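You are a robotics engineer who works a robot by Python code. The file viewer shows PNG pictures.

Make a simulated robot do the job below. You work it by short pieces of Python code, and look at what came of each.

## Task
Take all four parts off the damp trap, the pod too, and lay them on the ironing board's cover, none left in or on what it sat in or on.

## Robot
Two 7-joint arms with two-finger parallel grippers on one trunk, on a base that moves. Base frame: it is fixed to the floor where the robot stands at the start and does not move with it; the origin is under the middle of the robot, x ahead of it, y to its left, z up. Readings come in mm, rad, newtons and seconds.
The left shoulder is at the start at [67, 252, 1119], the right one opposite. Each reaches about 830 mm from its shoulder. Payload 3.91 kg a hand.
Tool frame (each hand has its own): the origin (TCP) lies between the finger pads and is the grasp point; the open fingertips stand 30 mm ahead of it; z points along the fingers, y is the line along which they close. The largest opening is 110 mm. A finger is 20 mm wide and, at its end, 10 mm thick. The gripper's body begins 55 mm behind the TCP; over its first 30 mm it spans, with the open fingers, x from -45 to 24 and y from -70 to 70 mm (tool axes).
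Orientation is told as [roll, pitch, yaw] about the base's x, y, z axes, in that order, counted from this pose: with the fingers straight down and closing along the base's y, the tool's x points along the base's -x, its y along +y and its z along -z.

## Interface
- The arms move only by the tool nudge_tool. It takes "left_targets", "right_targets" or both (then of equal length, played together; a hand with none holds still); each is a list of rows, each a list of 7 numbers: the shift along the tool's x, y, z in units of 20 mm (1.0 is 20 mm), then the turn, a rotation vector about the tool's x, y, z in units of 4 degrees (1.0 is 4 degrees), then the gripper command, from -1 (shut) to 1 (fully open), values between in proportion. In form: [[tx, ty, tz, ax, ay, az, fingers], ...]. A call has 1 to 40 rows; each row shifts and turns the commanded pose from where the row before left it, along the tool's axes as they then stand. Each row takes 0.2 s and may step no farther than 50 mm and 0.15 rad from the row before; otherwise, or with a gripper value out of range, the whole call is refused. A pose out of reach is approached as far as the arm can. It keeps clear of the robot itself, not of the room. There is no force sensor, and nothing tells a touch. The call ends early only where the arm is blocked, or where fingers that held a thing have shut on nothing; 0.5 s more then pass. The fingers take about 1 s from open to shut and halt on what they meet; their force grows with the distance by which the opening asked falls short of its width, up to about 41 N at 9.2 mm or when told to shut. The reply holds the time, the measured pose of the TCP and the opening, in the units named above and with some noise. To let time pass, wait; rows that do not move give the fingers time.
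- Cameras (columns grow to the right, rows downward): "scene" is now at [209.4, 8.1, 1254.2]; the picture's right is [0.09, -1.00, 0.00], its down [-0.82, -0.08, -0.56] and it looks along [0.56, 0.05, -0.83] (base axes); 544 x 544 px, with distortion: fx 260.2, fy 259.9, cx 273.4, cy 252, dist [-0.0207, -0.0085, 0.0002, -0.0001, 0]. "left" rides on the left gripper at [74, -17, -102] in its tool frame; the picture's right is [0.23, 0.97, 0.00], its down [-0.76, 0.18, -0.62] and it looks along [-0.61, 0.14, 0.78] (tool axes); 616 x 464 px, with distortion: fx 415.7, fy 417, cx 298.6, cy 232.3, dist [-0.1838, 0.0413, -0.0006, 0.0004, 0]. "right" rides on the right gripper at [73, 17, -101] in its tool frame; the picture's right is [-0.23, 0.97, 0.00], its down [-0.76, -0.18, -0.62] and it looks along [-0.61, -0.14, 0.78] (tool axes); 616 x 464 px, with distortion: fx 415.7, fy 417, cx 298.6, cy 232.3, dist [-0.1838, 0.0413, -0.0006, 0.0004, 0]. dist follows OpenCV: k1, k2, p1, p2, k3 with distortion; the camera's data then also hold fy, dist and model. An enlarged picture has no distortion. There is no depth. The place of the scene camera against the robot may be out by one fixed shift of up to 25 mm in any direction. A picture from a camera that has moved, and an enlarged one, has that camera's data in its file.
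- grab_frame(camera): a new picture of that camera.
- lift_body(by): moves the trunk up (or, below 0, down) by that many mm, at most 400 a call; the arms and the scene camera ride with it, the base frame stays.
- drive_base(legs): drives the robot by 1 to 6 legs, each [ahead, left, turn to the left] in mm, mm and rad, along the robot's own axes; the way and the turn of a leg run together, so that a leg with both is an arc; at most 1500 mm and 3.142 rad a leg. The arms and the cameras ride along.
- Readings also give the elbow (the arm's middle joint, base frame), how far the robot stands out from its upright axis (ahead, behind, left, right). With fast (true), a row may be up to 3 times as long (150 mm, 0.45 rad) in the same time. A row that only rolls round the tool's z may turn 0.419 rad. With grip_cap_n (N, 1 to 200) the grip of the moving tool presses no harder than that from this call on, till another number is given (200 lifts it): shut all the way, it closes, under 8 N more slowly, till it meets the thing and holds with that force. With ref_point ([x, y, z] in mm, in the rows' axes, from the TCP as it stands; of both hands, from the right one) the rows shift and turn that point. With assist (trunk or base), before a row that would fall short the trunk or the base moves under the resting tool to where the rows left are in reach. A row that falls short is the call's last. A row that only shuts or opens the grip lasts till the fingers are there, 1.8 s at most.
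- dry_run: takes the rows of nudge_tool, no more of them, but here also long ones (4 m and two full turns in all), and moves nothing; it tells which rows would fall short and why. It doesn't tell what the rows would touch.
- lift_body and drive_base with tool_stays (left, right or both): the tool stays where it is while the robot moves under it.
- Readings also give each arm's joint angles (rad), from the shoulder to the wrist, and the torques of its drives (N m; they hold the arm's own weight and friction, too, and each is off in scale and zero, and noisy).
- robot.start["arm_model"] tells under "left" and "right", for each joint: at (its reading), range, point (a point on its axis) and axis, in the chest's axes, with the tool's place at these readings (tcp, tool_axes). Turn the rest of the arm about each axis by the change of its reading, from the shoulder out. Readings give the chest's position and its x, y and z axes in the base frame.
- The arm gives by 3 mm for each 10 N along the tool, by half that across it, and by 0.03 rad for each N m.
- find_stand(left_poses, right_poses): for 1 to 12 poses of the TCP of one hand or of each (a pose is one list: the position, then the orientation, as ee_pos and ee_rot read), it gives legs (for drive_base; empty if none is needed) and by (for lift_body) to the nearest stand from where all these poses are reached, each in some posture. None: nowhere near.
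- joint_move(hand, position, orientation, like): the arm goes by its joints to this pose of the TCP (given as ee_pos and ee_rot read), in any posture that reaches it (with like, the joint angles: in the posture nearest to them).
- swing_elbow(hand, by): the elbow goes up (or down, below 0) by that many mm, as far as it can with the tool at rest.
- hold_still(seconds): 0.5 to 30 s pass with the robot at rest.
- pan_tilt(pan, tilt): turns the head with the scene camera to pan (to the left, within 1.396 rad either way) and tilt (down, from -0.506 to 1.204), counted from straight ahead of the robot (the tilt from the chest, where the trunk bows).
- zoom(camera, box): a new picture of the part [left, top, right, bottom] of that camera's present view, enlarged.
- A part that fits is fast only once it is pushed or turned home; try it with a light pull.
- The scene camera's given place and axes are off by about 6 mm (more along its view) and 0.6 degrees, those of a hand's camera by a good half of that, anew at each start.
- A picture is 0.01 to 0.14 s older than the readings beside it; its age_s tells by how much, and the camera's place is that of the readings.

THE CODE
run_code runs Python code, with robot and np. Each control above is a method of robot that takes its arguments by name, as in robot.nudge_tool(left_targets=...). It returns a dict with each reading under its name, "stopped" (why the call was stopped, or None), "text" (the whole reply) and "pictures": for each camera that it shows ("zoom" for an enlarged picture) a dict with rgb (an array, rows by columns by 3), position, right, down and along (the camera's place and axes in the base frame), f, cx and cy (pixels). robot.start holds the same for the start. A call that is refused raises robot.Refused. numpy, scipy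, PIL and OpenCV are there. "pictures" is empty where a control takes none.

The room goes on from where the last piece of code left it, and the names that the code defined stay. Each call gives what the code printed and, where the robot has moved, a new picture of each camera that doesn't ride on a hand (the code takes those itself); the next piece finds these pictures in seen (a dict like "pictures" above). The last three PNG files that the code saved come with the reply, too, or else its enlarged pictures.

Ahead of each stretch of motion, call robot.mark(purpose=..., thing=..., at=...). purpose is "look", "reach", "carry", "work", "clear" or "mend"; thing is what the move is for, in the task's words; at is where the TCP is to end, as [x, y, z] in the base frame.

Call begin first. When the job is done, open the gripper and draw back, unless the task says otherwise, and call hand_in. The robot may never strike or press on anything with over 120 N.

Request:
begin()

```text
The code runs in /workdir/runs/start0.
time: 0.0
left_ee_pos: [388.2, 188.2, 1187.1]
left_ee_rot: [-0.003, 0.002, -0.001]
left_grip_width: 109.9
left_joint angles: [2.461, 0.723, -1.216, 1.92, 2.11, -2.011, 1.377]
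left_joint torques: [11.66, -2.16, 7.1, -2.22, 0.08, -0.31, 0.18]
left_elbow: [308.8, 451.1, 1232.9]
right_ee_pos: [410.6, -133.9, 1159.5]
right_ee_rot: [-0.001, 0.001, 0.001]
right_grip_width: 110.1
right_joint angles: [2.33, 0.546, -1.159, 1.862, -1.161, 2.011, -1.686]
right_joint torques: [13.9, -0.89, 6.83, -1.81, 0.12, 0.04, 0.02]
right_elbow: [352.0, -403.4, 1206.7]
trunk travel left (down, up): [-383.0, 131.0]
robot x, y, heading: [-0.8, 4.0, -0.002]
stands out: [460.0, 297.0, 523.0, 473.0]
chest position: [49.1, 0.3, 1128.3]
chest axes: [[0.8806, 0.0, -0.4738], [0.0, 1.0, 0.0], [0.4738, 0.0, 0.8806]]
head pan, tilt: [0.091, 0.972]
at 0 s; pictures: scene
```

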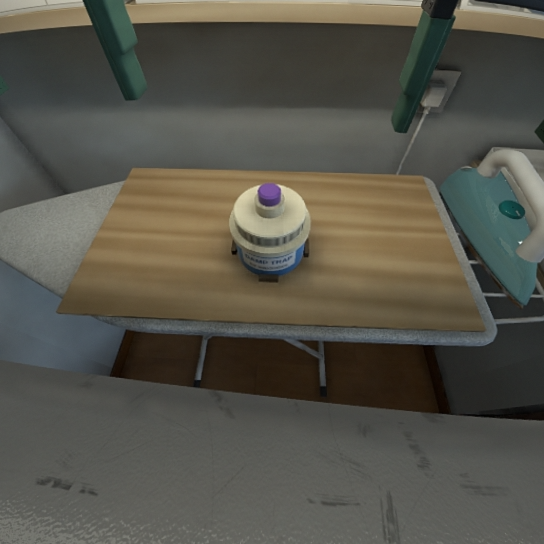

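```python
from PIL import Image
import cv2
print(robot.start.keys())
print(robot.start['arm_model'])
def sv(p,name): Image.fromarray(p['rgb']).save(name)
def info(p): return {k:v for k,v in p.items() if k!='rgb'}
S0=robot.start['pictures']['scene']; print(info(S0))
z=robot.zoom(camera='scene',box=[210,170,330,290]); Z0=z['pictures']['zoom']; sv(Z0,'z.png'); print(info(Z0), Z0['rgb'].shape)
L0=robot.grab_frame(camera='left')['pictures']['left']; sv(L0,'l.png'); print(info(L0))
R0=robot.grab_frame(camera='right')['pictures']['right']; sv(R0,'r.png'); print(info(R0))
```

```text
dict_keys(['stopped', 'text', 'time', 'left_ee_pos', 'left_ee_rot', 'left_grip_width', 'left_joint angles', 'left_joint torques', 'left_elbow', 'right_ee_pos', 'right_ee_rot', 'right_grip_width', 'right_joint angles', 'right_joint torques', 'right_elbow', 'trunk travel left (down, up)', 'robot x, y, heading', 'stands out', 'chest position', 'chest axes', 'head pan, tilt', 'pictures', 'arm_model'])
{'left': {'at': [2.46057, 0.72187, -1.21719, 1.91934, 2.10958, -2.0101, 1.37637], 'range': [[-1.15192, 2.96706], [-0.40143, 2.56563], [-2.56563, 2.56563], [0.03491, 2.51327], [-2.86234, 2.86234], [-2.00713, 2.00713], [-3.00197, 3.00197]], 'point': [[20.0, 182.0, 0.0], [20.0, 252.0, 0.0], [67.2, 318.0, 58.2], [180.9, 450.8, 215.1], [190.8, 375.0, 283.7], [180.9, 189.6, 379.5], [206.9, 189.5, 331.0]], 'axis': [[0.0, -1.0, 0.0], [-0.7769, 0.0, 0.6296], [-0.4726, -0.6608, -0.5831], [0.8729, -0.2599, -0.4129], [0.0474, 0.8875, -0.4584], [-0.8647, -0.1933, -0.4637], [-0.4728, 0.0013, 0.8812]], 'slides': [False, False, False, False, False, False, False], 'tcp': [270.7, 189.3, 212.1], 'tool_axes': [[-0.8812, -0.0002, -0.4728], [0.0004, 1.0, -0.0012], [0.4728, -0.0013, -0.8812]]}, 'right': {'at': [2.32967, 0.54646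, -1.15925, 1.86157, -1.16064, 2.00992, -1.68564], 'range': [[-1.15192, 2.96706], [-0.40143, 2.56563], [-2.56563, 2.56563], [0.03491, 2.51327], [-2.86234, 2.86234], [-2.00713, 2.00713], [-3.00197, 3.00197]], 'point': [[20.0, -182.0, 0.0], [20.0, -252.0, 0.0], [81.9, -303.9, 58.7], [228.4, -401.5, 214.2], [236.0, -321.3, 278.0], [213.0, -133.5, 366.5], [239.1, -133.5, 318.1]], 'axis': [[0.0, -1.0, 0.0], [0.6881, 0.0, -0.7256], [0.6199, -0.5197, 0.5879], [-0.7815, -0.3417, 0.522], [-0.1102, 0.8991, 0.4236], [-0.8748, 0.1146, -0.4708], [0.4739, 0.0, -0.8806]], 'slides': [False, False, False, False, False, False, False], 'tcp': [303.0, -133.5, 199.2], 'tool_axes': [[-0.8806, 0.0, -0.4739], [0.0, 1.0, 0.0], [0.4739, 0.0, -0.8806]]}}
{'position': array([ 209.4,    8.1, 1254.2]), 'right': array([ 0.0913, -0.9958,  0.    ]), 'down': array([-0.8224, -0.0754, -0.5639]), 'along': array([ 0.5616,  0.0515, -0.8258]), 'f': 260.2, 'cx': 273.4, 'cy': 252.0, 'fy': 259.9, 'dist': array([-0.0207, -0.0085,  0.0002, -0.0001,  0.    ]), 'model': 'radial', 'age_s': 0.034}
{'position': array([ 209.4,    8.1, 1254.2]), 'right': array([ 0.0913, -0.9958,  0.    ]), 'down': array([-0.8224, -0.0754, -0.5639]), 'along': array([ 0.5616,  0.0515, -0.8258]), 'f': 1175.2, 'cx': 287.2, 'cy': 371.8, 'age_s': 0.034} (544, 544, 3)
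{'position': array([ 314.5,  171.9, 1289. ]), 'right': array([-2.275e-01,  9.738e-01,  1.000e-04]), 'down': array([0.762 , 0.1779, 0.6227]), 'along': array([ 0.6064,  0.1418, -0.7824]), 'f': 415.7, 'cx': 298.6, 'cy': 232.3, 'fy': 417.0, 'dist': array([-0.1838,  0.0413, -0.0006,  0.0004,  0.    ]), 'model': 'radial', 'age_s': 0.053}
{'position': array([ 338.2, -114.6, 1261.1]), 'right': array([ 2.274e-01,  9.738e-01, -2.000e-04]), 'down': array([ 0.7617, -0.1777,  0.6232]), 'along': array([ 0.6068, -0.1418, -0.7821]), 'f': 415.7, 'cx': 298.6, 'cy': 232.3, 'fy': 417.0, 'dist': array([-0.1838,  0.0413, -0.0006,  0.0004,  0.    ]), 'model': 'radial', 'age_s': 0.045}
at 0 s; pictures: z.png, l.png, r.png
```

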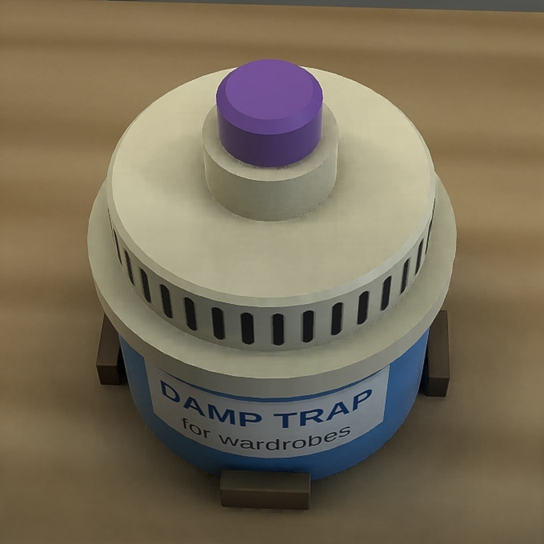

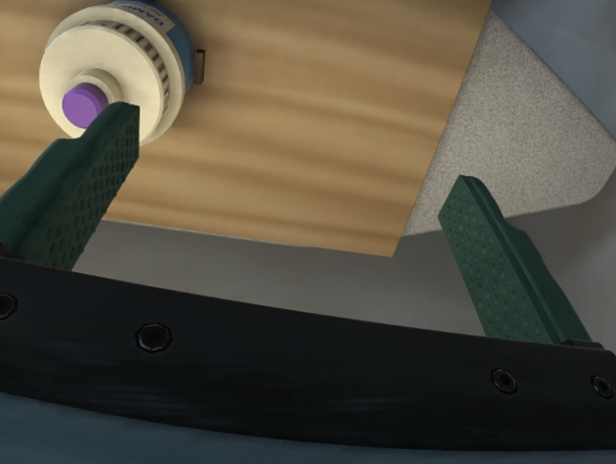

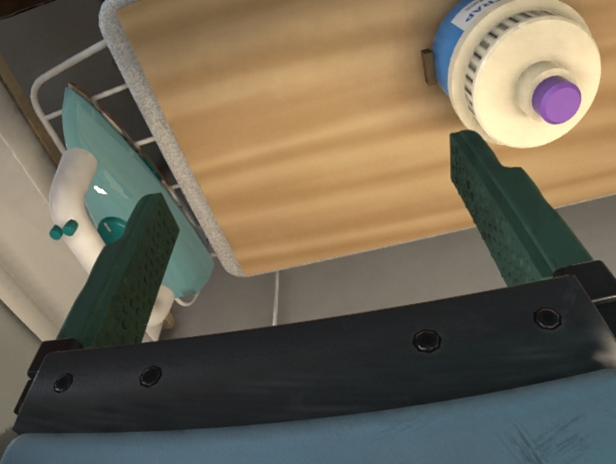

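```python
z=robot.zoom(camera='scene',box=[0,150,200,350]); Z1=z['pictures']['zoom']; sv(Z1,'a.png')
z=robot.zoom(camera='scene',box=[364,160,544,360]); Z2=z['pictures']['zoom']; sv(Z2,'b.png')
z=robot.zoom(camera='left',box=[340,0,616,270]); Z3=z['pictures']['zoom']; sv(Z3,'c.png')
```

```text
at 0 s; pictures: a.png, b.png, c.png
```

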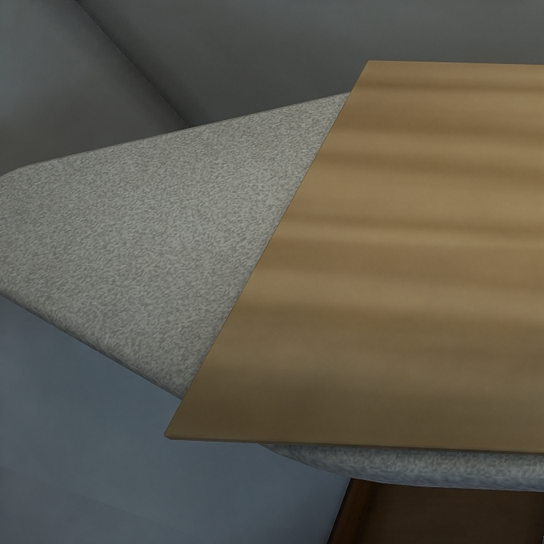

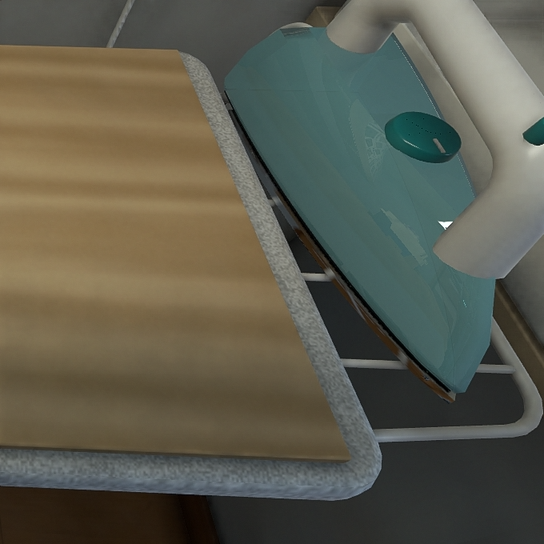

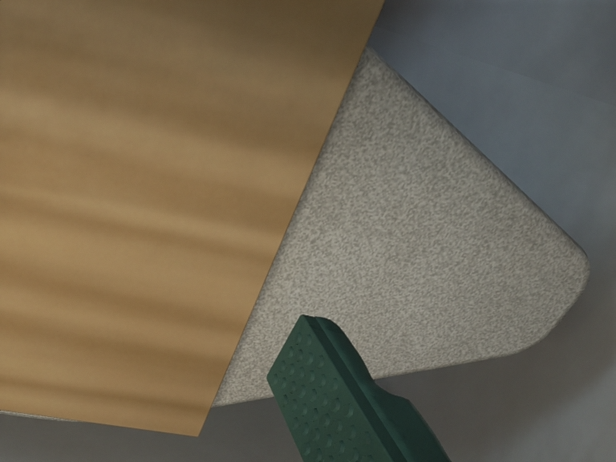

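```python
z=robot.zoom(camera='left',box=[20,0,220,160]); ZL=z['pictures']['zoom']; sv(ZL,'a.png'); print(info(ZL),ZL['rgb'].shape)
z=robot.zoom(camera='right',box=[410,0,616,160]); ZR=z['pictures']['zoom']; sv(ZR,'b.png'); print(info(ZR),ZR['rgb'].shape)
```

```text
{'position': array([ 314.5,  171.9, 1289. ]), 'right': array([-2.275e-01,  9.738e-01,  1.000e-04]), 'down': array([0.762 , 0.1779, 0.6227]), 'along': array([ 0.6064,  0.1418, -0.7824]), 'f': 969.6, 'cx': 781.7, 'cy': 631.9, 'age_s': 0.053} (462, 616, 3)
{'position': array([ 338.2, -114.6, 1261.1]), 'right': array([ 2.274e-01,  9.738e-01, -2.000e-04]), 'down': array([ 0.7617, -0.1777,  0.6232]), 'along': array([ 0.6068, -0.1418, -0.7821]), 'f': 941.5, 'cx': -251.5, 'cy': 628.1, 'age_s': 0.045} (462, 616, 3)
at 0 s; pictures: a.png, b.png
```

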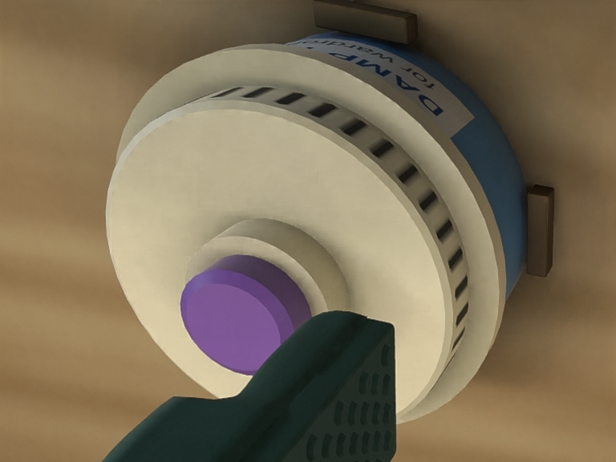

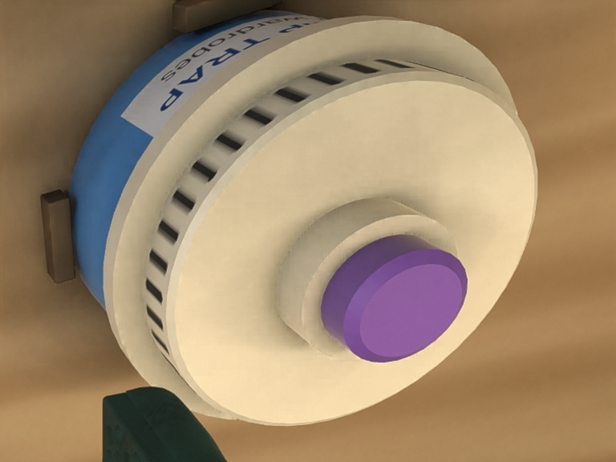

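```python
from scipy.optimize import least_squares
from scipy.spatial.transform import Rotation as Rot
def KD(p):
    K=np.array([[p['f'],0,p['cx']],[0,p.get('fy',p['f']),p['cy']],[0,0,1.]]); D=np.array(p.get('dist',np.zeros(5)),float); return K,D
def RM(p): return np.array([p['right'],p['down'],p['along']]).T
def ray(p,uv):
    K,D=KD(p); n=cv2.undistortPointsIter(np.array([[uv]],float),K,D,None,None,(3,100,1e-9))[0,0] if hasattr(cv2,'undistortPointsIter') else cv2.undistortPoints(np.array([[uv]],float),K,D)[0,0]
    d=RM(p)@np.array([n[0],n[1],1]); return np.array(p['position'],float),d/np.linalg.norm(d)
def proj(p,X):
    K,D=KD(p); X=np.atleast_2d(X).astype(float); c=(X-p['position'])@RM(p)
    return cv2.projectPoints(c,np.zeros(3),np.zeros(3),K,D)[0][:,0]
def tri(*obs):
    A=np.zeros((3,3));b=np.zeros(3)
    for p,uv in obs:
        o,d=ray(p,uv);M=np.eye(3)-np.outer(d,d);A+=M;b+=M@o
    X=np.linalg.solve(A,b)
    return X.round(1),[round(float(np.linalg.norm(np.cross(X-ray(p,uv)[0],ray(p,uv)[1]))),1) for p,uv in obs]
def onz(p,uv,z):
    o,d=ray(p,uv); return o+d*(z-o[2])/d[2]
print('pod top',tri((Z0,(269.5,90)),(ZL,(228,326)),(ZR,(410,311))), tri((ZL,(228,326)),(ZR,(410,311))))
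print('front stop top left-front',tri((Z0,(220,488)),(ZL,(417,13))))
print('left stop top front-outer',tri((Z0,(96,365)),(ZL,(554,187))))
print('right stop top front-outer',tri((Z0,(449,377)),(ZR,(41,194))))
print('far left corner',tri((S0,(132,168)),(L0,(393,257))),tri((Z1,(368,60)),(Z3,(199,436))))
print('far right corner',tri((Z2,(178,50)),(R0,(245,276))))
```

```text
pod top (array([ 461.6,   36.5, 1016.1]), [6.0, 8.2, 3.5]) (array([ 461.7,   36.6, 1009.8]), [5.1, 5.1])
front stop top left-front (array([389.2,  54.3, 904.2]), [10.1, 10.1])
left stop top front-outer (array([433.9, 104.4, 905.7]), [10.1, 10.1])
right stop top front-outer (array([450.2, -30.5, 901. ]), [3.0, 3.0])
far left corner (array([650. , 371.6, 883.4]), [9.7, 9.7]) (array([650.6, 371.2, 882.9]), [10.1, 10.1])
far right corner (array([ 662.4, -256.9,  907. ]), [0.9, 0.9])
at 0 s; pictures: none, as the robot has not moved
```

```python
z=robot.zoom(camera='scene',box=[80,20,170,110]); FA=z['pictures']['zoom']; sv(FA,'a.png')
z=robot.zoom(camera='scene',box=[370,55,460,145]); FB=z['pictures']['zoom']; sv(FB,'b.png')
R0m=np.diag([-1.,1,-1])
def Rtool(rpy): return Rot.from_euler('xyz',rpy).as_matrix()@R0m
st=robot.start
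def tool2base(r,h,P): return np.array(r[h+'_ee_pos'])+np.atleast_2d(P)@Rtool(r[h+'_ee_rot']).T
for h,F,s in(('left',FA,-1),('right',FB,1)):
    P=[[x,s*y,30] for x in(10,-10) for y in (55,65)]
    print(h,P,proj(F,tool2base(st,h,P)).round())
for h,F in(('left',L0),('right',R0)):
    P=[[x,y,30] for y in (-55,55) for x in(10,-10) ]
    print(h,P,proj(F,tool2base(st,h,P)).round())
```

```text
left [[10, -55, 30], [10, -65, 30], [-10, -55, 30], [-10, -65, 30]] [[258. 596.]
 [333. 599.]
 [321. 518.]
 [391. 521.]]
right [[10, 55, 30], [10, 65, 30], [-10, 55, 30], [-10, 65, 30]] [[194. 580.]
 [121. 577.]
 [167. 499.]
 [ 99. 496.]]
left [[10, -55, 30], [-10, -55, 30], [10, 55, 30], [-10, 55, 30]] [[146. 113.]
 [144. 163.]
 [445. 176.]
 [424. 218.]]
right [[10, -55, 30], [-10, -55, 30], [10, 55, 30], [-10, 55, 30]] [[144. 176.]
 [165. 217.]
 [443. 111.]
 [445. 162.]]
at 0 s; pictures: a.png, b.png
```

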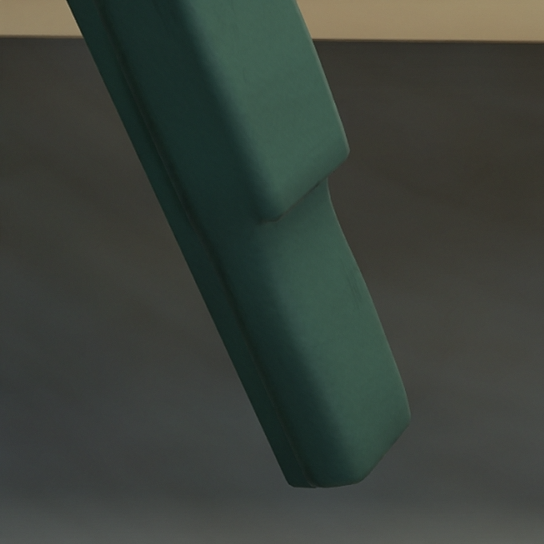

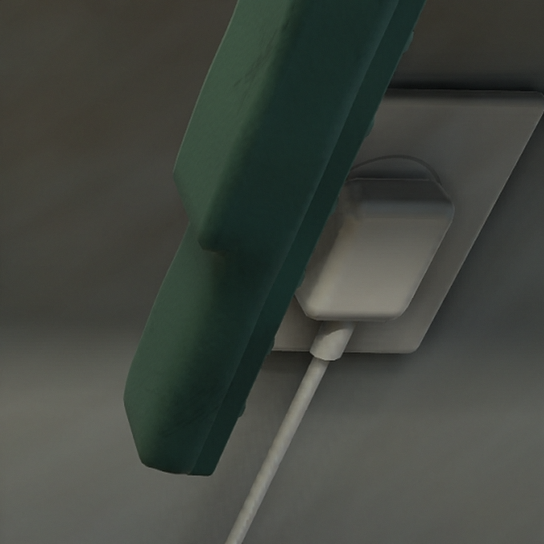

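```python
def zm(cam,box): return robot.zoom(camera=cam,box=box)['pictures']['zoom']
LA=zm('left',[80,85,200,175]); LB=zm('left',[400,155,520,245]); RA=zm('right',[110,170,230,260]); RB=zm('right',[400,115,520,205])
def grid(im,step=50):
    im=im.copy()
    for x in range(0,im.shape[1],step):
        cv2.line(im,(x,0),(x,8),(255,255,0),1); cv2.putText(im,str(x),(x,20),0,0.35,(255,255,0),1)
    for y in range(0,im.shape[0],step):
        cv2.line(im,(0,y),(8,y),(255,255,0),1); cv2.putText(im,str(y),(10,y+4),0,0.35,(255,255,0),1)
    return im
def br(im,g=0.6): return (255*(im/255.)**g).astype(np.uint8)
Image.fromarray(np.hstack([grid(br(LA['rgb'])),grid(br(LB['rgb']))])).save('a.png')
Image.fromarray(np.hstack([grid(br(RA['rgb'])),grid(br(RB['rgb']))])).save('b.png')
print(LA['rgb'].shape)
```

```text
(462, 616, 3)
at 0 s; pictures: a.png, b.png
```

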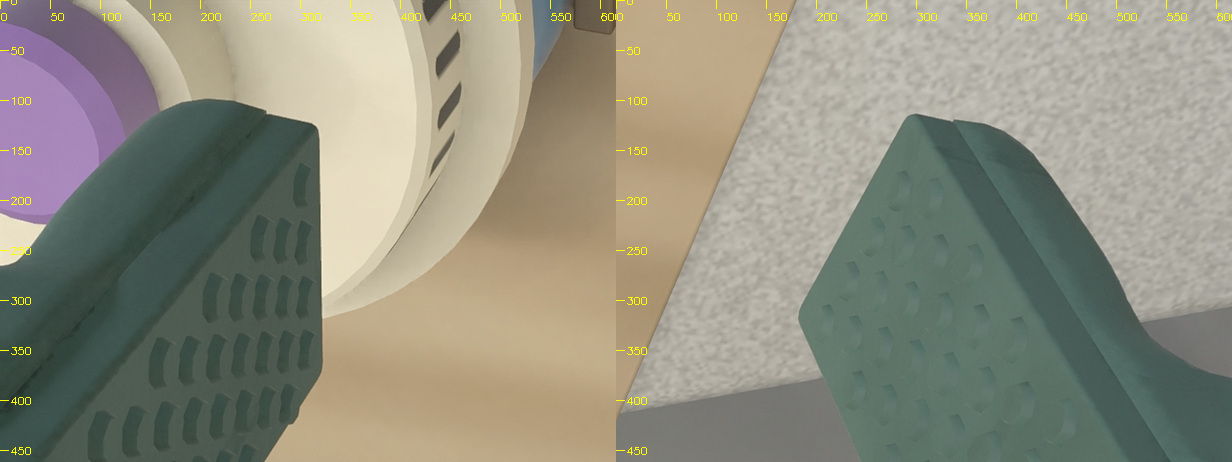

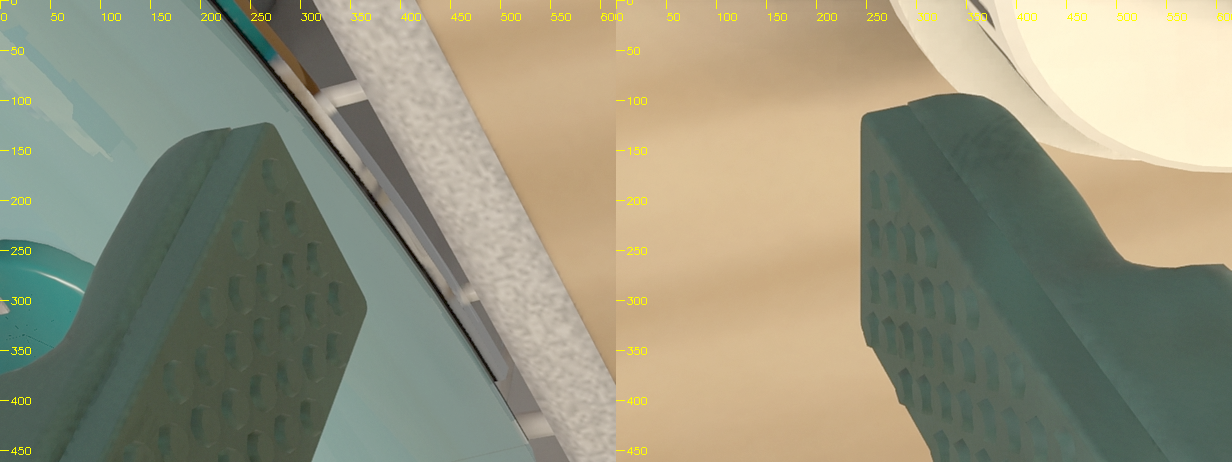

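```python
def corr(p,c):
    q=dict(p); M=RM(p); U,_,Vt=np.linalg.svd(M); M=U@Vt
    q['position']=np.array(p['position'])+M@c[:3]; M2=M@Rot.from_rotvec(c[3:6]).as_matrix()
    q['right'],q['down'],q['along']=M2.T; return q
known=[('L',LA,'left',[10,-55,30],(318,124)),('L',LA,'left',[-10,-55,30],(322,372)),('L',LB,'left',[10,55,30],(294,112)),('L',LB,'left',[-10,55,30],(181,317)),
('R',RA,'right',[10,-55,30],(272,121)),('R',RA,'right',[-10,-55,30],(369,308)),('R',RB,'right',[10,55,30],(245,114)),('R',RB,'right',[-10,55,30],(245,330)),
('S',FA,'left',[10,-55,30],(289,488)),('S',FB,'right',[10,55,30],(213,477))]
pts={'pod':[('S',Z0,(269.5,90)),('L',ZL,(228,326)),('R',ZR,(410,311))],
'fs':[('S',Z0,(220,488)),('L',ZL,(417,13))],
'ls':[('S',Z0,(96,365)),('L',ZL,(554,187))],
'rs':[('S',Z0,(449,377)),('R',ZR,(41,194))],
'fl':[('S',Z1,(368,60)),('L',Z3,(199,436))],
'fr':[('S',Z2,(178,50)),('R',R0,(245,276))]}
# circles: points on edges
circ={'podtop':[('S',Z0,[(225,88),(269,59),(314,90),(269,121)]),('L',ZL,[(186,310),(205,283),(250,300),(270,340),(250,372)]),('R',ZR,[(359,330),(380,285),(430,264),(462,290),(440,336),(390,357)])],
}
names=list(pts)
def unpack(x): return {'S':x[0:6],'L':x[6:12],'R':x[12:18]},{n:x[18+3*i:21+3*i] for i,n in enumerate(names)}
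def res(x):
    C,P=unpack(x); r=[]
    for c,p,h,T,uv in known:
        X=tool2base(st,h,T)[0]; d=np.linalg.norm(X-p['position']); r+=list((proj(corr(p,C[c]),X)[0]-uv)/p['f']*d/(0.4 if c!='S' else 1))
    for n in names:
        for c,p,uv in pts[n]:
            d=np.linalg.norm(P[n]-p['position']); r+=list((proj(corr(p,C[c]),P[n])[0]-uv)/p['f']*d/(0.6 if n not in('fr',) else 3))
    r+=list(C['S'][:3]/14)+list(C['S'][3:]/0.008)
    for c in 'LR': r+=list(C[c][:3]/[3,3,6])+list(C[c][3:]/0.005)
    r+=[(P['fl'][2]-P['fr'][2])/2,(P['fs'][2]-P['ls'][2])/.5,(P['fs'][2]-P['rs'][2])/.5]
    return np.array(r)
x0=np.r_[np.zeros(18),np.concatenate([tri(*[(p,uv) for c,p,uv in pts[n]])[0] for n in names])]
s=least_squares(res,x0,x_scale='jac'); C,P=unpack(s.x)
np.set_printoptions(suppress=True,precision=3,linewidth=150)
print(C,P,s.cost,s.fun.round(1))
print(RM(S0)@C['S'][:3])
```

```text
{'S': array([-2.548, 12.518, -3.332, -0.013, -0.003,  0.001]), 'L': array([-1.739, -0.614, 10.258, -0.003, -0.001, -0.003]), 'R': array([-4.402, -5.53 , -6.645, -0.   , -0.001, -0.001])} {'pod': array([ 461.153,   39.122, 1004.684]), 'fs': array([393.228,  53.871, 874.166]), 'ls': array([440.721, 106.88 , 874.384]), 'rs': array([447.864, -28.79 , 874.193]), 'fl': array([662.845, 384.993, 857.117]), 'fr': array([ 697.285, -282.837,  857.216])} 23.946575341112627 [ 0.  -1.1 -0.   1.1  0.5 -0.7 -0.7  0.8 -0.5 -0.4  0.5  0.8 -0.2 -1.  -0.1  0.5  0.2  0.6 -0.8  0.1  1.3 -2.5  1.4 -1.2 -0.4 -0.7 -1.5 -0.2 -1.1
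  0.   0.1  1.5 -0.1  1.   0.7  1.   0.8  0.7  0.1 -0.1  0.1 -0.1 -0.9 -0.9 -1.4 -0.8 -0.2  0.9 -0.2 -1.6 -0.3  0.2 -0.6 -0.2  1.7 -0.6 -0.2 -0.6
 -1.5 -1.8 -1.1 -0.  -0.2 -0.1 -0.  -0.4 -0.1]
[-12.399   1.422  -4.307]
at 0 s; pictures: none, as the robot has not moved
```

```python
circ={
'podtop':[('S',Z0,[(225,88),(269,59),(314,90),(269,121)]),('R',ZR,[(359,330),(380,287),(430,264),(462,290),(440,338),(390,357)])],
'podcham':[('S',Z0,[(216,96),(269,135),(323,98)]),('R',ZR,[(342,322),(427,250)])],
'socktop':[('S',Z0,[(202,135),(270,183),(339,135)]),('R',ZR,[(301,312),(410,213)]),('L',ZL,[(235,236)])],
'sockbot':[('S',Z0,[(270,221)]),('R',ZR,[(279,297),(385,198)]),('L',ZL,[(262,218)])],
'lidtop':[('S',Z0,[(112,178),(272,295),(431,180),(200,280),(350,277)]),('R',ZR,[(175,325),(420,81),(280,425)]),('L',ZL,[(220,109),(445,310)])],
'lidcham':[('S',Z0,[(106,190),(272,307),(437,190)]),('R',ZR,[(166,320),(420,71)]),('L',ZL,[(225,100),(454,305)])],
'lidbot':[('S',Z0,[(272,351)]),('R',ZR,[(146,300),(380,58)]),('L',ZL,[(260,85),(470,285)])],
'fltop':[('S',Z0,[(87,235),(272,379),(456,235)]),('R',ZR,[(114,290),(390,30)]),('L',ZL,[(260,50),(500,290)])],
'flbot':[('S',Z0,[(272,395)]),('R',ZR,[(104,280),(375,16)]),('L',ZL,[(265,43),(507,275)])],
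}
cn=list(circ)
def res2(x):
    r=list(res(x[:36])); C,P=unpack(x[:36]); c=x[36:38]
    r+=list((P['pod'][:2]-c)/0.5)
    for i,n in enumerate(cn):
        z,rad=x[38+2*i:40+2*i]
        for cam,p,uvs in circ[n]:
            q=corr(p,C[cam])
            for uv in uvs: r.append((np.linalg.norm(onz(q,uv,z)[:2]-c)-rad)/0.5)
    return np.array(r)
x1=np.r_[s.x,461,39,1005,13,1002,16,985,20,968,20,968,50,965,52,942,52,942,60,934,60]
s2=least_squares(res2,x1,x_scale='jac',loss='soft_l1'); C,P=unpack(s2.x[:36])
print(C,P,s2.cost); print(s2.x[36:38]); 
G={n:s2.x[38+2*i:40+2*i] for i,n in enumerate(cn)}; print(G)
def overlay(p,c,cen,G):
    im=p['rgb'].copy(); q=corr(p,c); t=np.linspace(0,2*np.pi,90)
    for n,(z,r) in G.items():
        uv=proj(q,np.c_[cen[0]+r*np.cos(t),cen[1]+r*np.sin(t),z+0*t])
        for u in uv: 
            if abs(u).max()<5000: cv2.circle(im,tuple(int(round(a)) for a in u),1,(255,0,0),-1)
    return im
for p,c,n in((Z0,'S','a'),(ZL,'L','b'),(ZR,'R','c')): Image.fromarray(overlay(p,C[c],s2.x[36:38],G)).save(n+'.png')
```

```text
{'S': array([-2.278, 11.379, -1.481, -0.012, -0.004,  0.   ]), 'L': array([-1.602, -0.646, 10.211, -0.003, -0.002, -0.001]), 'R': array([-4.42 , -5.5  , -6.844,  0.   , -0.001, -0.003])} {'pod': array([ 461.411,   39.626, 1004.163]), 'fs': array([392.691,  54.563, 876.644]), 'ls': array([439.835, 106.853, 876.68 ]), 'rs': array([446.977, -28.596, 876.637]), 'fl': array([661.895, 383.688, 858.815]), 'fr': array([ 696.748, -281.296,  858.812])} 39.84912345964115
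[461.818  40.068]
{'podtop': array([1003.691,   13.209]), 'podcham': array([1000.753,   16.081]), 'socktop': array([986.056,  21.166]), 'sockbot': array([967.971,  20.538]), 'lidtop': array([970.289,  51.116]), 'lidcham': array([966.944,  53.254]), 'lidbot': array([942.286,  52.356]), 'fltop': array([942.226,  62.278]), 'flbot': array([931.54 ,  62.241])}
at 0 s; pictures: a.png, b.png, c.png
```

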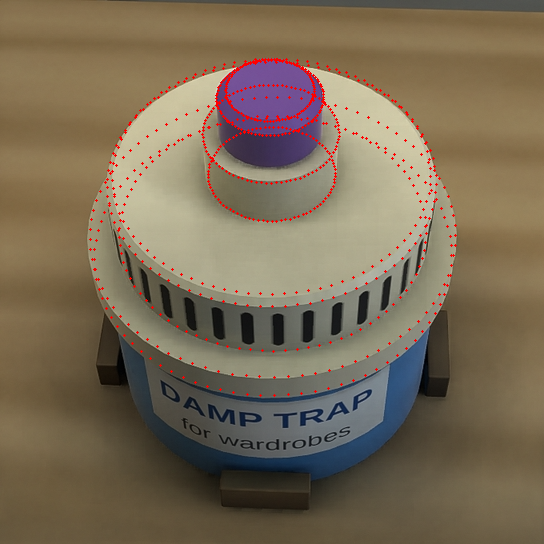

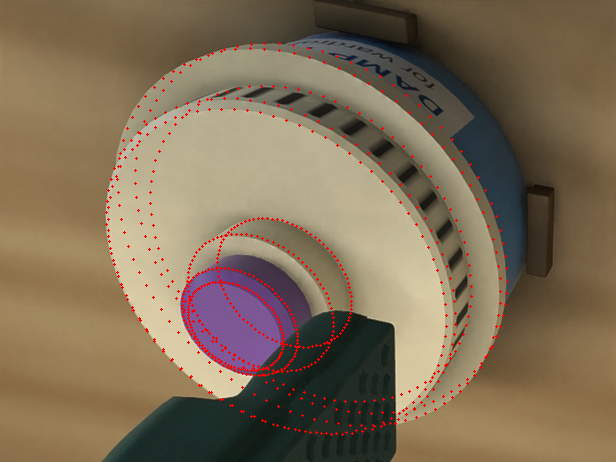

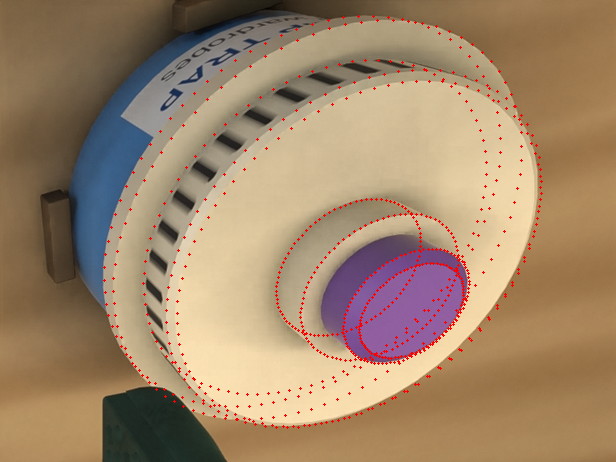

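```python
Sc=corr(S0,C['S'])
for n,uv in dict(nl=(57,312),nr=(485,331),fl=(132,168),fr=(423,176),nose=(0,235)).items(): print(n,onz(Sc,uv,860).round())
for n,uv in dict(l1=(133,333),l2=(121,377),r1=(424,347),r2=(439,412)).items(): print(n,onz(Sc,uv,0).round())
Image.fromarray(br(cv2.resize(S0['rgb'],None,fx=2,fy=2,interpolation=cv2.INTER_CUBIC),0.7)).save('a.png')
q=corr(Z0,C['S'])
# bottom of front stop
for z in (856,858,860,862,864): print(z,proj(q,[P['fs'][0],P['fs'][1],z]).round(1),proj(q,[P['ls'][0],P['ls'][1],z]).round(1),proj(q,[P['rs'][0],P['rs'][1],z]).round(1))
T=zm('scene',[170,0,370,200]); Image.fromarray(br(T['rgb'])).save('b.png')
T=zm('scene',[225,215,315,305]); Image.fromarray(grid(br(T['rgb']))).save('c.png')
```

```text
nl [311. 367. 860.]
nr [ 342. -298.  860.]
fl [660. 384. 860.]
fr [ 692. -282.  860.]
nose [448. 572. 860.]
l1 [497. 721.   0.]
l2 [302. 700.   0.]
r1 [ 559. -660.    0.]
r2 [ 294. -668.    0.]
856 [[218.1 516.3]] [[102.  398.6]] [[445.5 409.9]]
858 [[217.8 513.9]] [[101.3 395.9]] [[446.  407.2]]
860 [[217.5 511.4]] [[100.6 393.2]] [[446.6 404.5]]
862 [[217.2 508.9]] [[ 99.9 390.4]] [[447.1 401.8]]
864 [[216.9 506.5]] [[ 99.2 387.6]] [[447.7 399.1]]
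at 0 s; pictures: a.png, b.png, c.png
```

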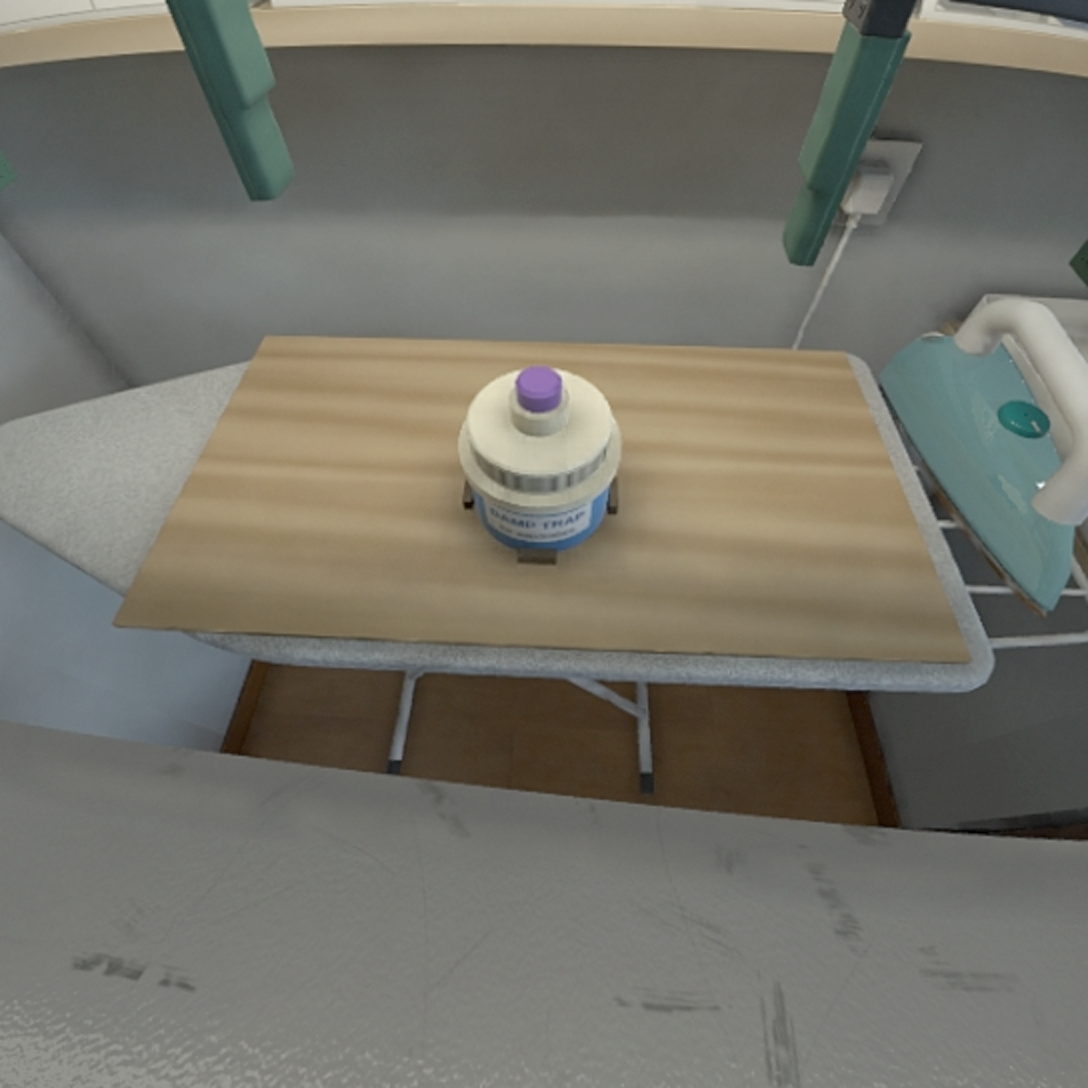

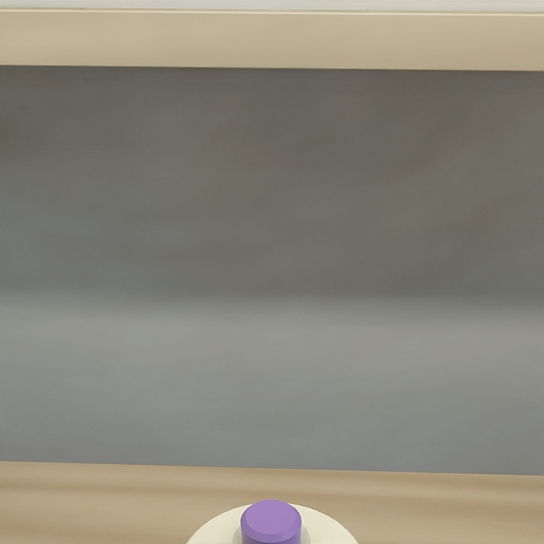

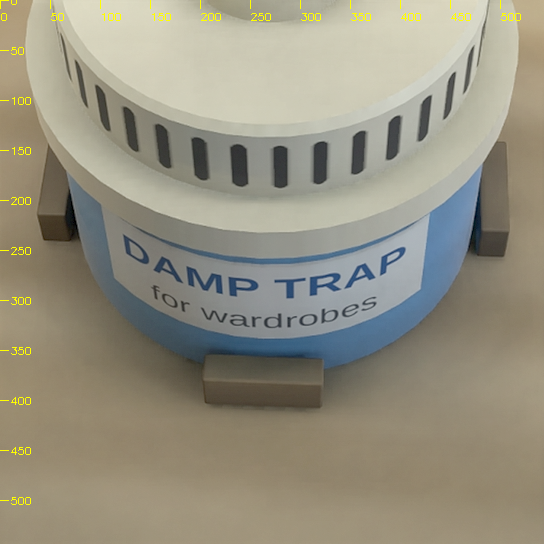

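```python
from scipy.spatial.transform import Slerp
cur=robot.start
def gcmd(w): return float(np.clip(w/55-1,-1,1))
def smooth(W,rad=40):
    W=[np.array(w,float) for w in W]; out=[W[0]]
    for i in range(1,len(W)-1):
        a,b,c=W[i-1],W[i],W[i+1]; la,lc=np.linalg.norm(a-b),np.linalg.norm(c-b)
        rr=rad[i-1] if np.ndim(rad) else rad
        p=b+(a-b)/la*min(rr,la*(0.5 if i>1 else 1)); q=b+(c-b)/lc*min(rr,lc*(0.5 if i<len(W)-2 else 1))
        for t in np.linspace(0,1,15): out.append((1-t)**2*p+2*t*(1-t)*b+t*t*q)
    out.append(W[-1]); return np.array(out)
def plan(h,W,rpy=(0,0,0),g0=None,g1=None,v=25,rad=40,gspan=(0,1),rspan=(0,1),start=None,n=None):
    p0=np.array(cur[h+'_ee_pos'],float) if start is None else np.array(start[0],float)
    Ra=Rtool(cur[h+'_ee_rot'] if start is None else start[1]); Rb=Ra if rpy is None else Rtool(rpy)
    path=smooth([p0]+list(W),rad); sl=np.r_[0,np.cumsum(np.linalg.norm(np.diff(path,axis=0),axis=1))]
    n=n or int(min(40,max(3,np.ceil(sl[-1]/v*1.5))))
    sp=Slerp([0,1],Rot.from_matrix([Ra,Rb])); rows=[];p=p0;R=Ra
    if g1 is None: g1=g0
    for k in range(1,n+1):
        t=k/n; u=3*t*t-2*t**3
        q=np.array([np.interp(u*sl[-1],sl,path[:,j]) for j in range(3)])
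        Rn=sp(np.clip((u-rspan[0])/(rspan[1]-rspan[0]),0,1)).as_matrix()
        gg=g0+(g1-g0)*np.clip((u-gspan[0])/(gspan[1]-gspan[0]),0,1)
        rows.append([*map(float,R.T@(q-p)/20),*map(float,np.degrees(Rot.from_matrix(R.T@Rn).as_rotvec())/4),gcmd(gg)]); p=q;R=Rn
    return rows
def rep(h):
    print('t',cur['time'],'stopped',cur['stopped'],h,cur[h+'_ee_pos'],cur[h+'_ee_rot'],'w',cur[h+'_grip_width'],'tq',cur[h+'_joint torques'],'elbow',cur[h+'_elbow'])
def go(h,rows,**k):
    global cur
    cur=robot.nudge_tool(**{h+'_targets':rows},**k); rep(h); return cur
def dry(h,rows): print(robot.dry_run(**{h+'_targets':rows})['text'])
dry('left',plan('left',[(462,40,1075),(462,40,1019),(462,40,1070),(400,230,1070),(400,230,905)],g0=110,g1=60,rad=2))
dry('right',plan('right',[(462,-20,1075),(462,-20,1000),(560,-170,1050),(560,-170,920)],g0=110,g1=60,rad=2))
```

```text
every row is in reach
every row is in reach
at 0 s; pictures: scene
```

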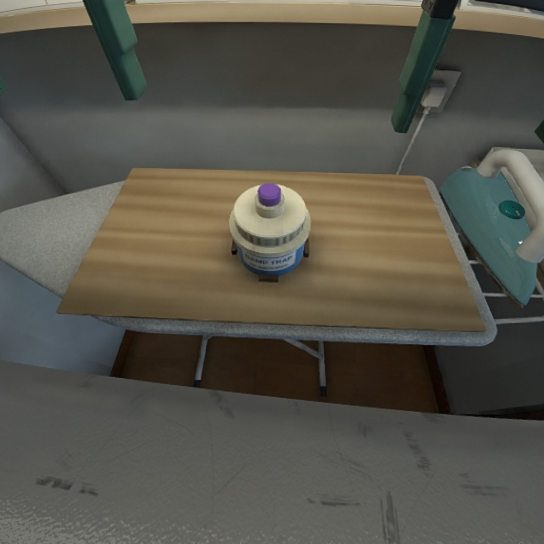

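```python
robot.mark(purpose='reach',thing='pod',at=[462,40,1019])
go('left',plan('left',[(462,40,1100),(462,40,1060)],g0=110,g1=58,v=30))
st1=cur
L1=robot.grab_frame(camera='left')['pictures']['left']; 
cen=s2.x[36:38]
Image.fromarray(overlay(L1,C['L'],cen,G)).save('a.png')
Z4=zm('scene',[210,130,330,250]); Image.fromarray(overlay(Z4,C['S'],cen,G)).save('b.png')
R1=robot.grab_frame(camera='right')['pictures']['right']; sv(R1,'c.png')
print(cur['text'])
```

```text
t 2.6 stopped None left [462.7, 40.8, 1059.9] [0.003, 0.004, 0.0] w 59.0 tq [14.99, 0.43, 8.9, -0.94, 0.05, -0.31, 0.2] elbow [378.7, 335.0, 1216.5]
time: 2.6
left_ee_pos: [462.7, 40.8, 1059.9]
left_ee_rot: [0.003, 0.004, 0.0]
left_grip_width: 59.0
left_joint angles: [2.374, 0.34, -1.559, 1.703, 1.876, -1.648, 1.377]
left_joint torques: [14.99, 0.43, 8.9, -0.94, 0.05, -0.31, 0.2]
left_elbow: [378.7, 335.0, 1216.5]
right_ee_pos: [410.6, -133.6, 1159.5]
right_ee_rot: [-0.001, 0.001, 0.001]
right_grip_width: 110.1
right_joint angles: [2.33, 0.546, -1.159, 1.862, -1.161, 2.011, -1.686]
right_joint torques: [14.15, -0.28, 6.38, -1.51, 0.05, 0.04, 0.0]
right_elbow: [352.0, -403.4, 1206.7]
left joints allow a turn about the tool's z of: [4.363, -1.92]
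trunk travel left (down, up): [-383.0, 131.0]
robot x, y, heading: [-0.8, 4.0, -0.002]
stands out: [508.0, 297.0, 393.0, 473.0]
chest position: [49.2, 0.5, 1128.4]
chest axes: [[0.8806, -0.0001, -0.4738], [0.0, 1.0, -0.0002], [0.4738, 0.0002, 0.8806]]
head pan, tilt: [0.091, 0.972]
at 3 s; pictures: scene, a.png, b.png, c.png
```

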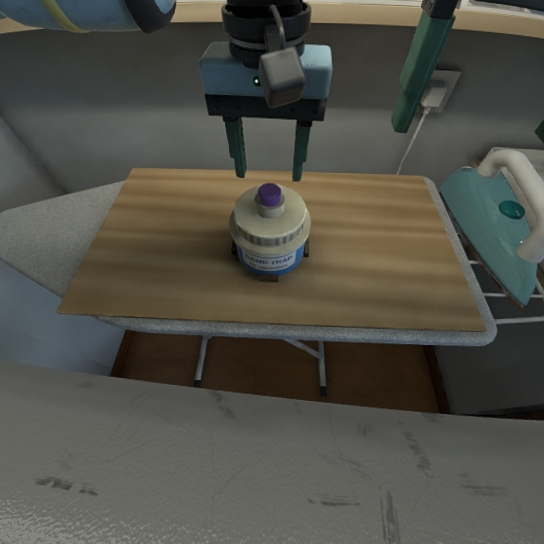

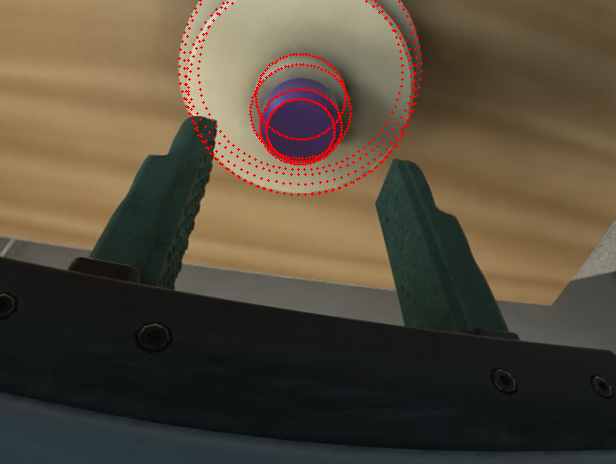

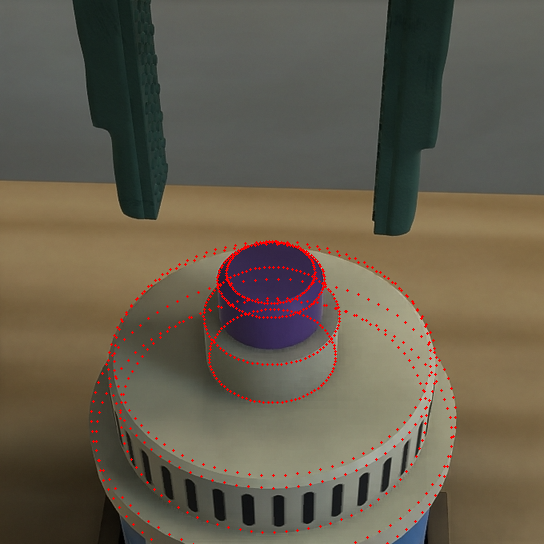

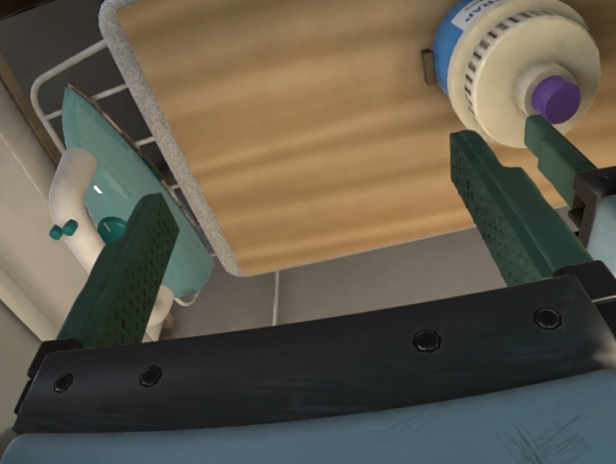

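```python
ZL1=zm('left',[160,0,440,210]); Image.fromarray(grid(br(ZL1['rgb']))).save('a.png')
ZL2=zm('left',[500,240,616,327]); Image.fromarray(grid(br(ZL2['rgb']))).save('b.png')
Image.fromarray(br(overlay(ZL1,C['L'],cen,G))).save('c.png')
w=59.0
Pt=[[x,y,30] for y in (-w/2,w/2) for x in(10,-10) ]
print(proj(corr(Z4,C['S']),tool2base(st1,'left',Pt)),proj(corr(ZL1,C['L']),tool2base(st1,'left',Pt)))
print(proj(corr(ZL2,C['L']),P['fl']))
```

```text
[[369.201 229.851]
 [373.034 182.562]
 [157.197 216.347]
 [167.984 169.931]] [[142.657 281.458]
 [129.501 390.269]
 [500.927 360.228]
 [459.304 456.594]]
[[245.672 316.967]]
at 3 s; pictures: a.png, b.png, c.png
```

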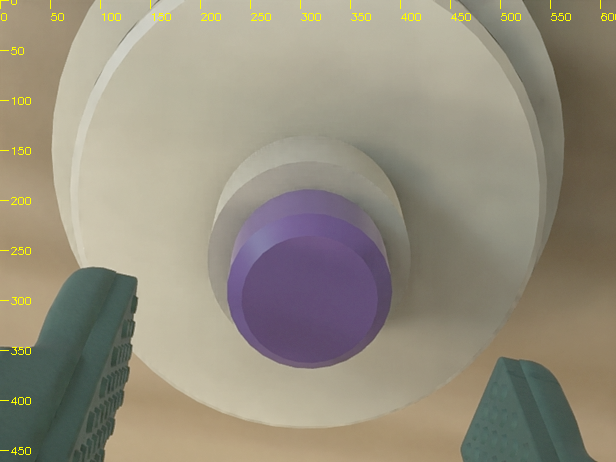

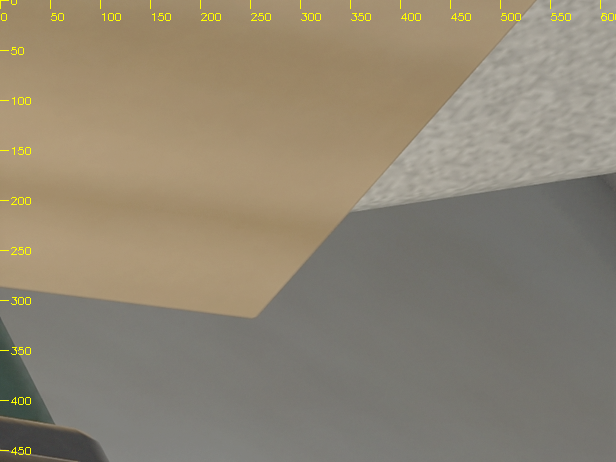

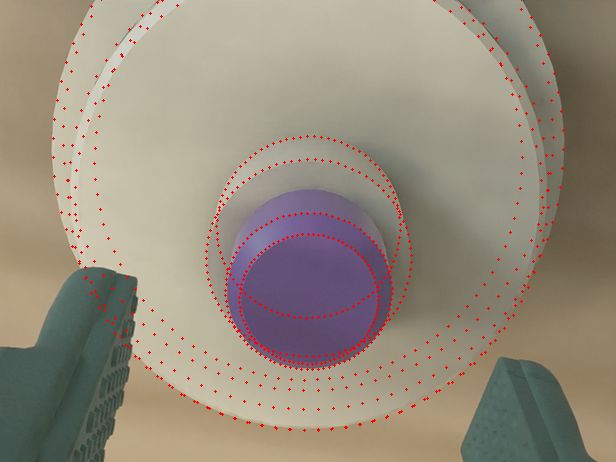

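```python
pts['fl'].append(('L',ZL2,(256,318))); pts['pod'].append(('L',ZL1,(310,300)))
circ['podtop'].append(('L',ZL1,[(242,300),(310,236),(378,300),(310,363)]))
circ['podcham'].append(('L',ZL1,[(227,292),(310,213),(392,292),(310,368)]))
circ['socktop'].append(('L',ZL1,[(208,260),(310,161),(411,260)]))
circ['sockbot'].append(('L',ZL1,[(310,135)]))
circ['lidtop'].append(('L',ZL1,[(78,190),(539,190)]))
circ['lidcham'].append(('L',ZL1,[(70,190),(547,190),(310,429)]))
circ['fltop'].append(('L',ZL1,[(52,150),(564,150)]))
s2=least_squares(res2,s2.x,x_scale='jac',loss='soft_l1'); C,P=unpack(s2.x[:36]); cen=s2.x[36:38]
G={n:s2.x[38+2*i:40+2*i] for i,n in enumerate(cn)}; print(C,P,cen,G,s2.cost)
assert np.linalg.norm(cen-[462,40])<2.5 and abs(G['socktop'][0]-986)<2.5
zg=G['socktop'][0]+33
go('left',plan('left',[(cen[0],cen[1],zg)],g0=58,g1=50,v=16))
go('left',[[0,0,0,0,0,0,-1]],grip_cap_n=18)
Z5=zm('scene',[210,130,330,250]); sv(Z5,'a.png')
sv(robot.grab_frame(camera='left')['pictures']['left'],'b.png')
```

```text
{'S': array([-1.198, 12.322, -1.599, -0.01 , -0.007, -0.001]), 'L': array([-1.899, -0.498, 10.174, -0.002,  0.   , -0.001]), 'R': array([-4.5  , -5.416, -6.787,  0.001, -0.   , -0.003])} {'pod': array([ 461.458,   39.984, 1003.81 ]), 'fs': array([392.474,  54.991, 876.815]), 'ls': array([439.534, 107.294, 876.851]), 'rs': array([446.874, -28.209, 876.809]), 'fl': array([657.698, 382.197, 862.978]), 'fr': array([ 692.557, -277.721,  862.865])} [461.918  40.329] {'podtop': array([1003.432,   13.16 ]), 'podcham': array([1000.328,   16.022]), 'socktop': array([985.679,  21.105]), 'sockbot': array([967.928,  20.779]), 'lidtop': array([969.687,  51.054]), 'lidcham': array([966.342,  53.2  ]), 'lidbot': array([942.063,  52.472]), 'fltop': array([942.245,  62.42 ]), 'flbot':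 array([931.344,  62.367])} 42.54300143953192
t 3.8 stopped None left [462.9, 41.5, 1019.0] [0.004, -0.008, 0.001] w 50.9 tq [14.74, 0.41, 8.8, -0.56, 0.01, -0.25, 0.22] elbow [381.5, 340.2, 1198.2]
t 4.7 stopped None left [462.9, 41.5, 1018.9] [0.002, -0.008, 0.001] w 41.2 tq [15.0, 0.24, 9.01, -0.79, 0.05, -0.27, 0.16] elbow [380.3, 338.5, 1197.5]
at 5 s; pictures: scene, a.png, b.png
```

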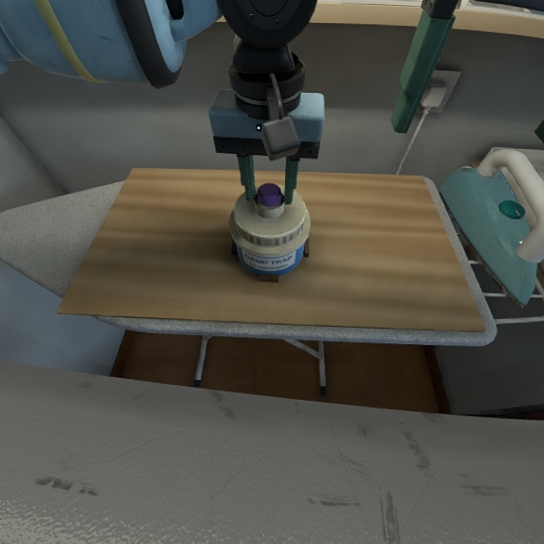

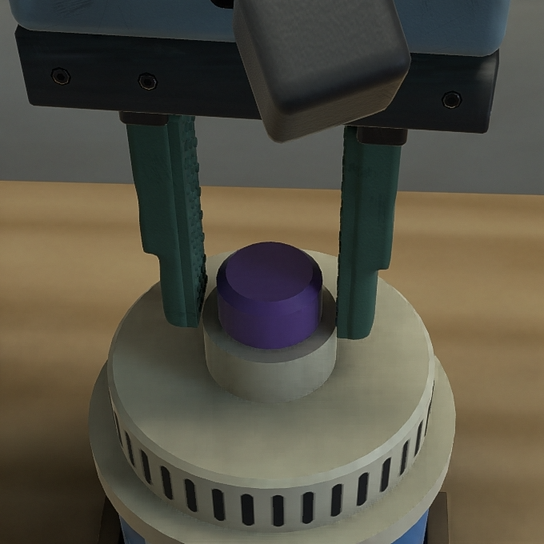

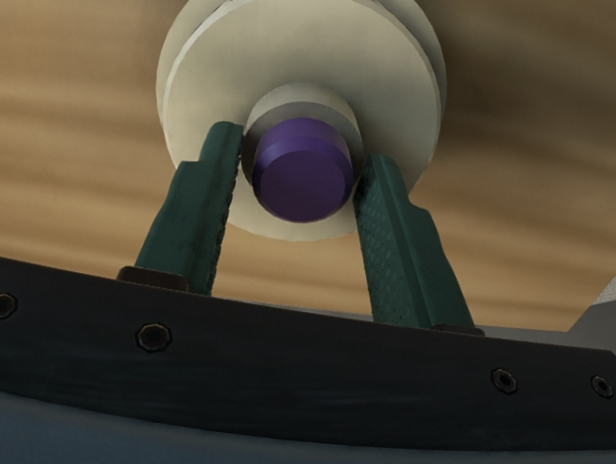

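```python
r=robot.grab_frame(camera='right'); print(r['text'][:300])
A=zm('right',[490,50,610,140]); B=zm('left',[200,70,410,230]); D=zm('scene',[235,165,305,235])
w=41.2
Pt=[[x,y,30] for y in (-w/2,w/2) for x in(10,-10) ]
for p,c,n in((A,'R','a'),(B,'L','b'),(D,'S','c')):
    im=br(p['rgb']).copy()
    for u in proj(corr(p,C[c]),tool2base(cur,'left',Pt)): cv2.circle(im,tuple(int(round(a)) for a in u),2,(255,0,0),-1)
    Image.fromarray(grid(im)).save(n+'.png')
st2=cur
```

```text
taken
at 5 s; pictures: a.png, b.png, c.png
```

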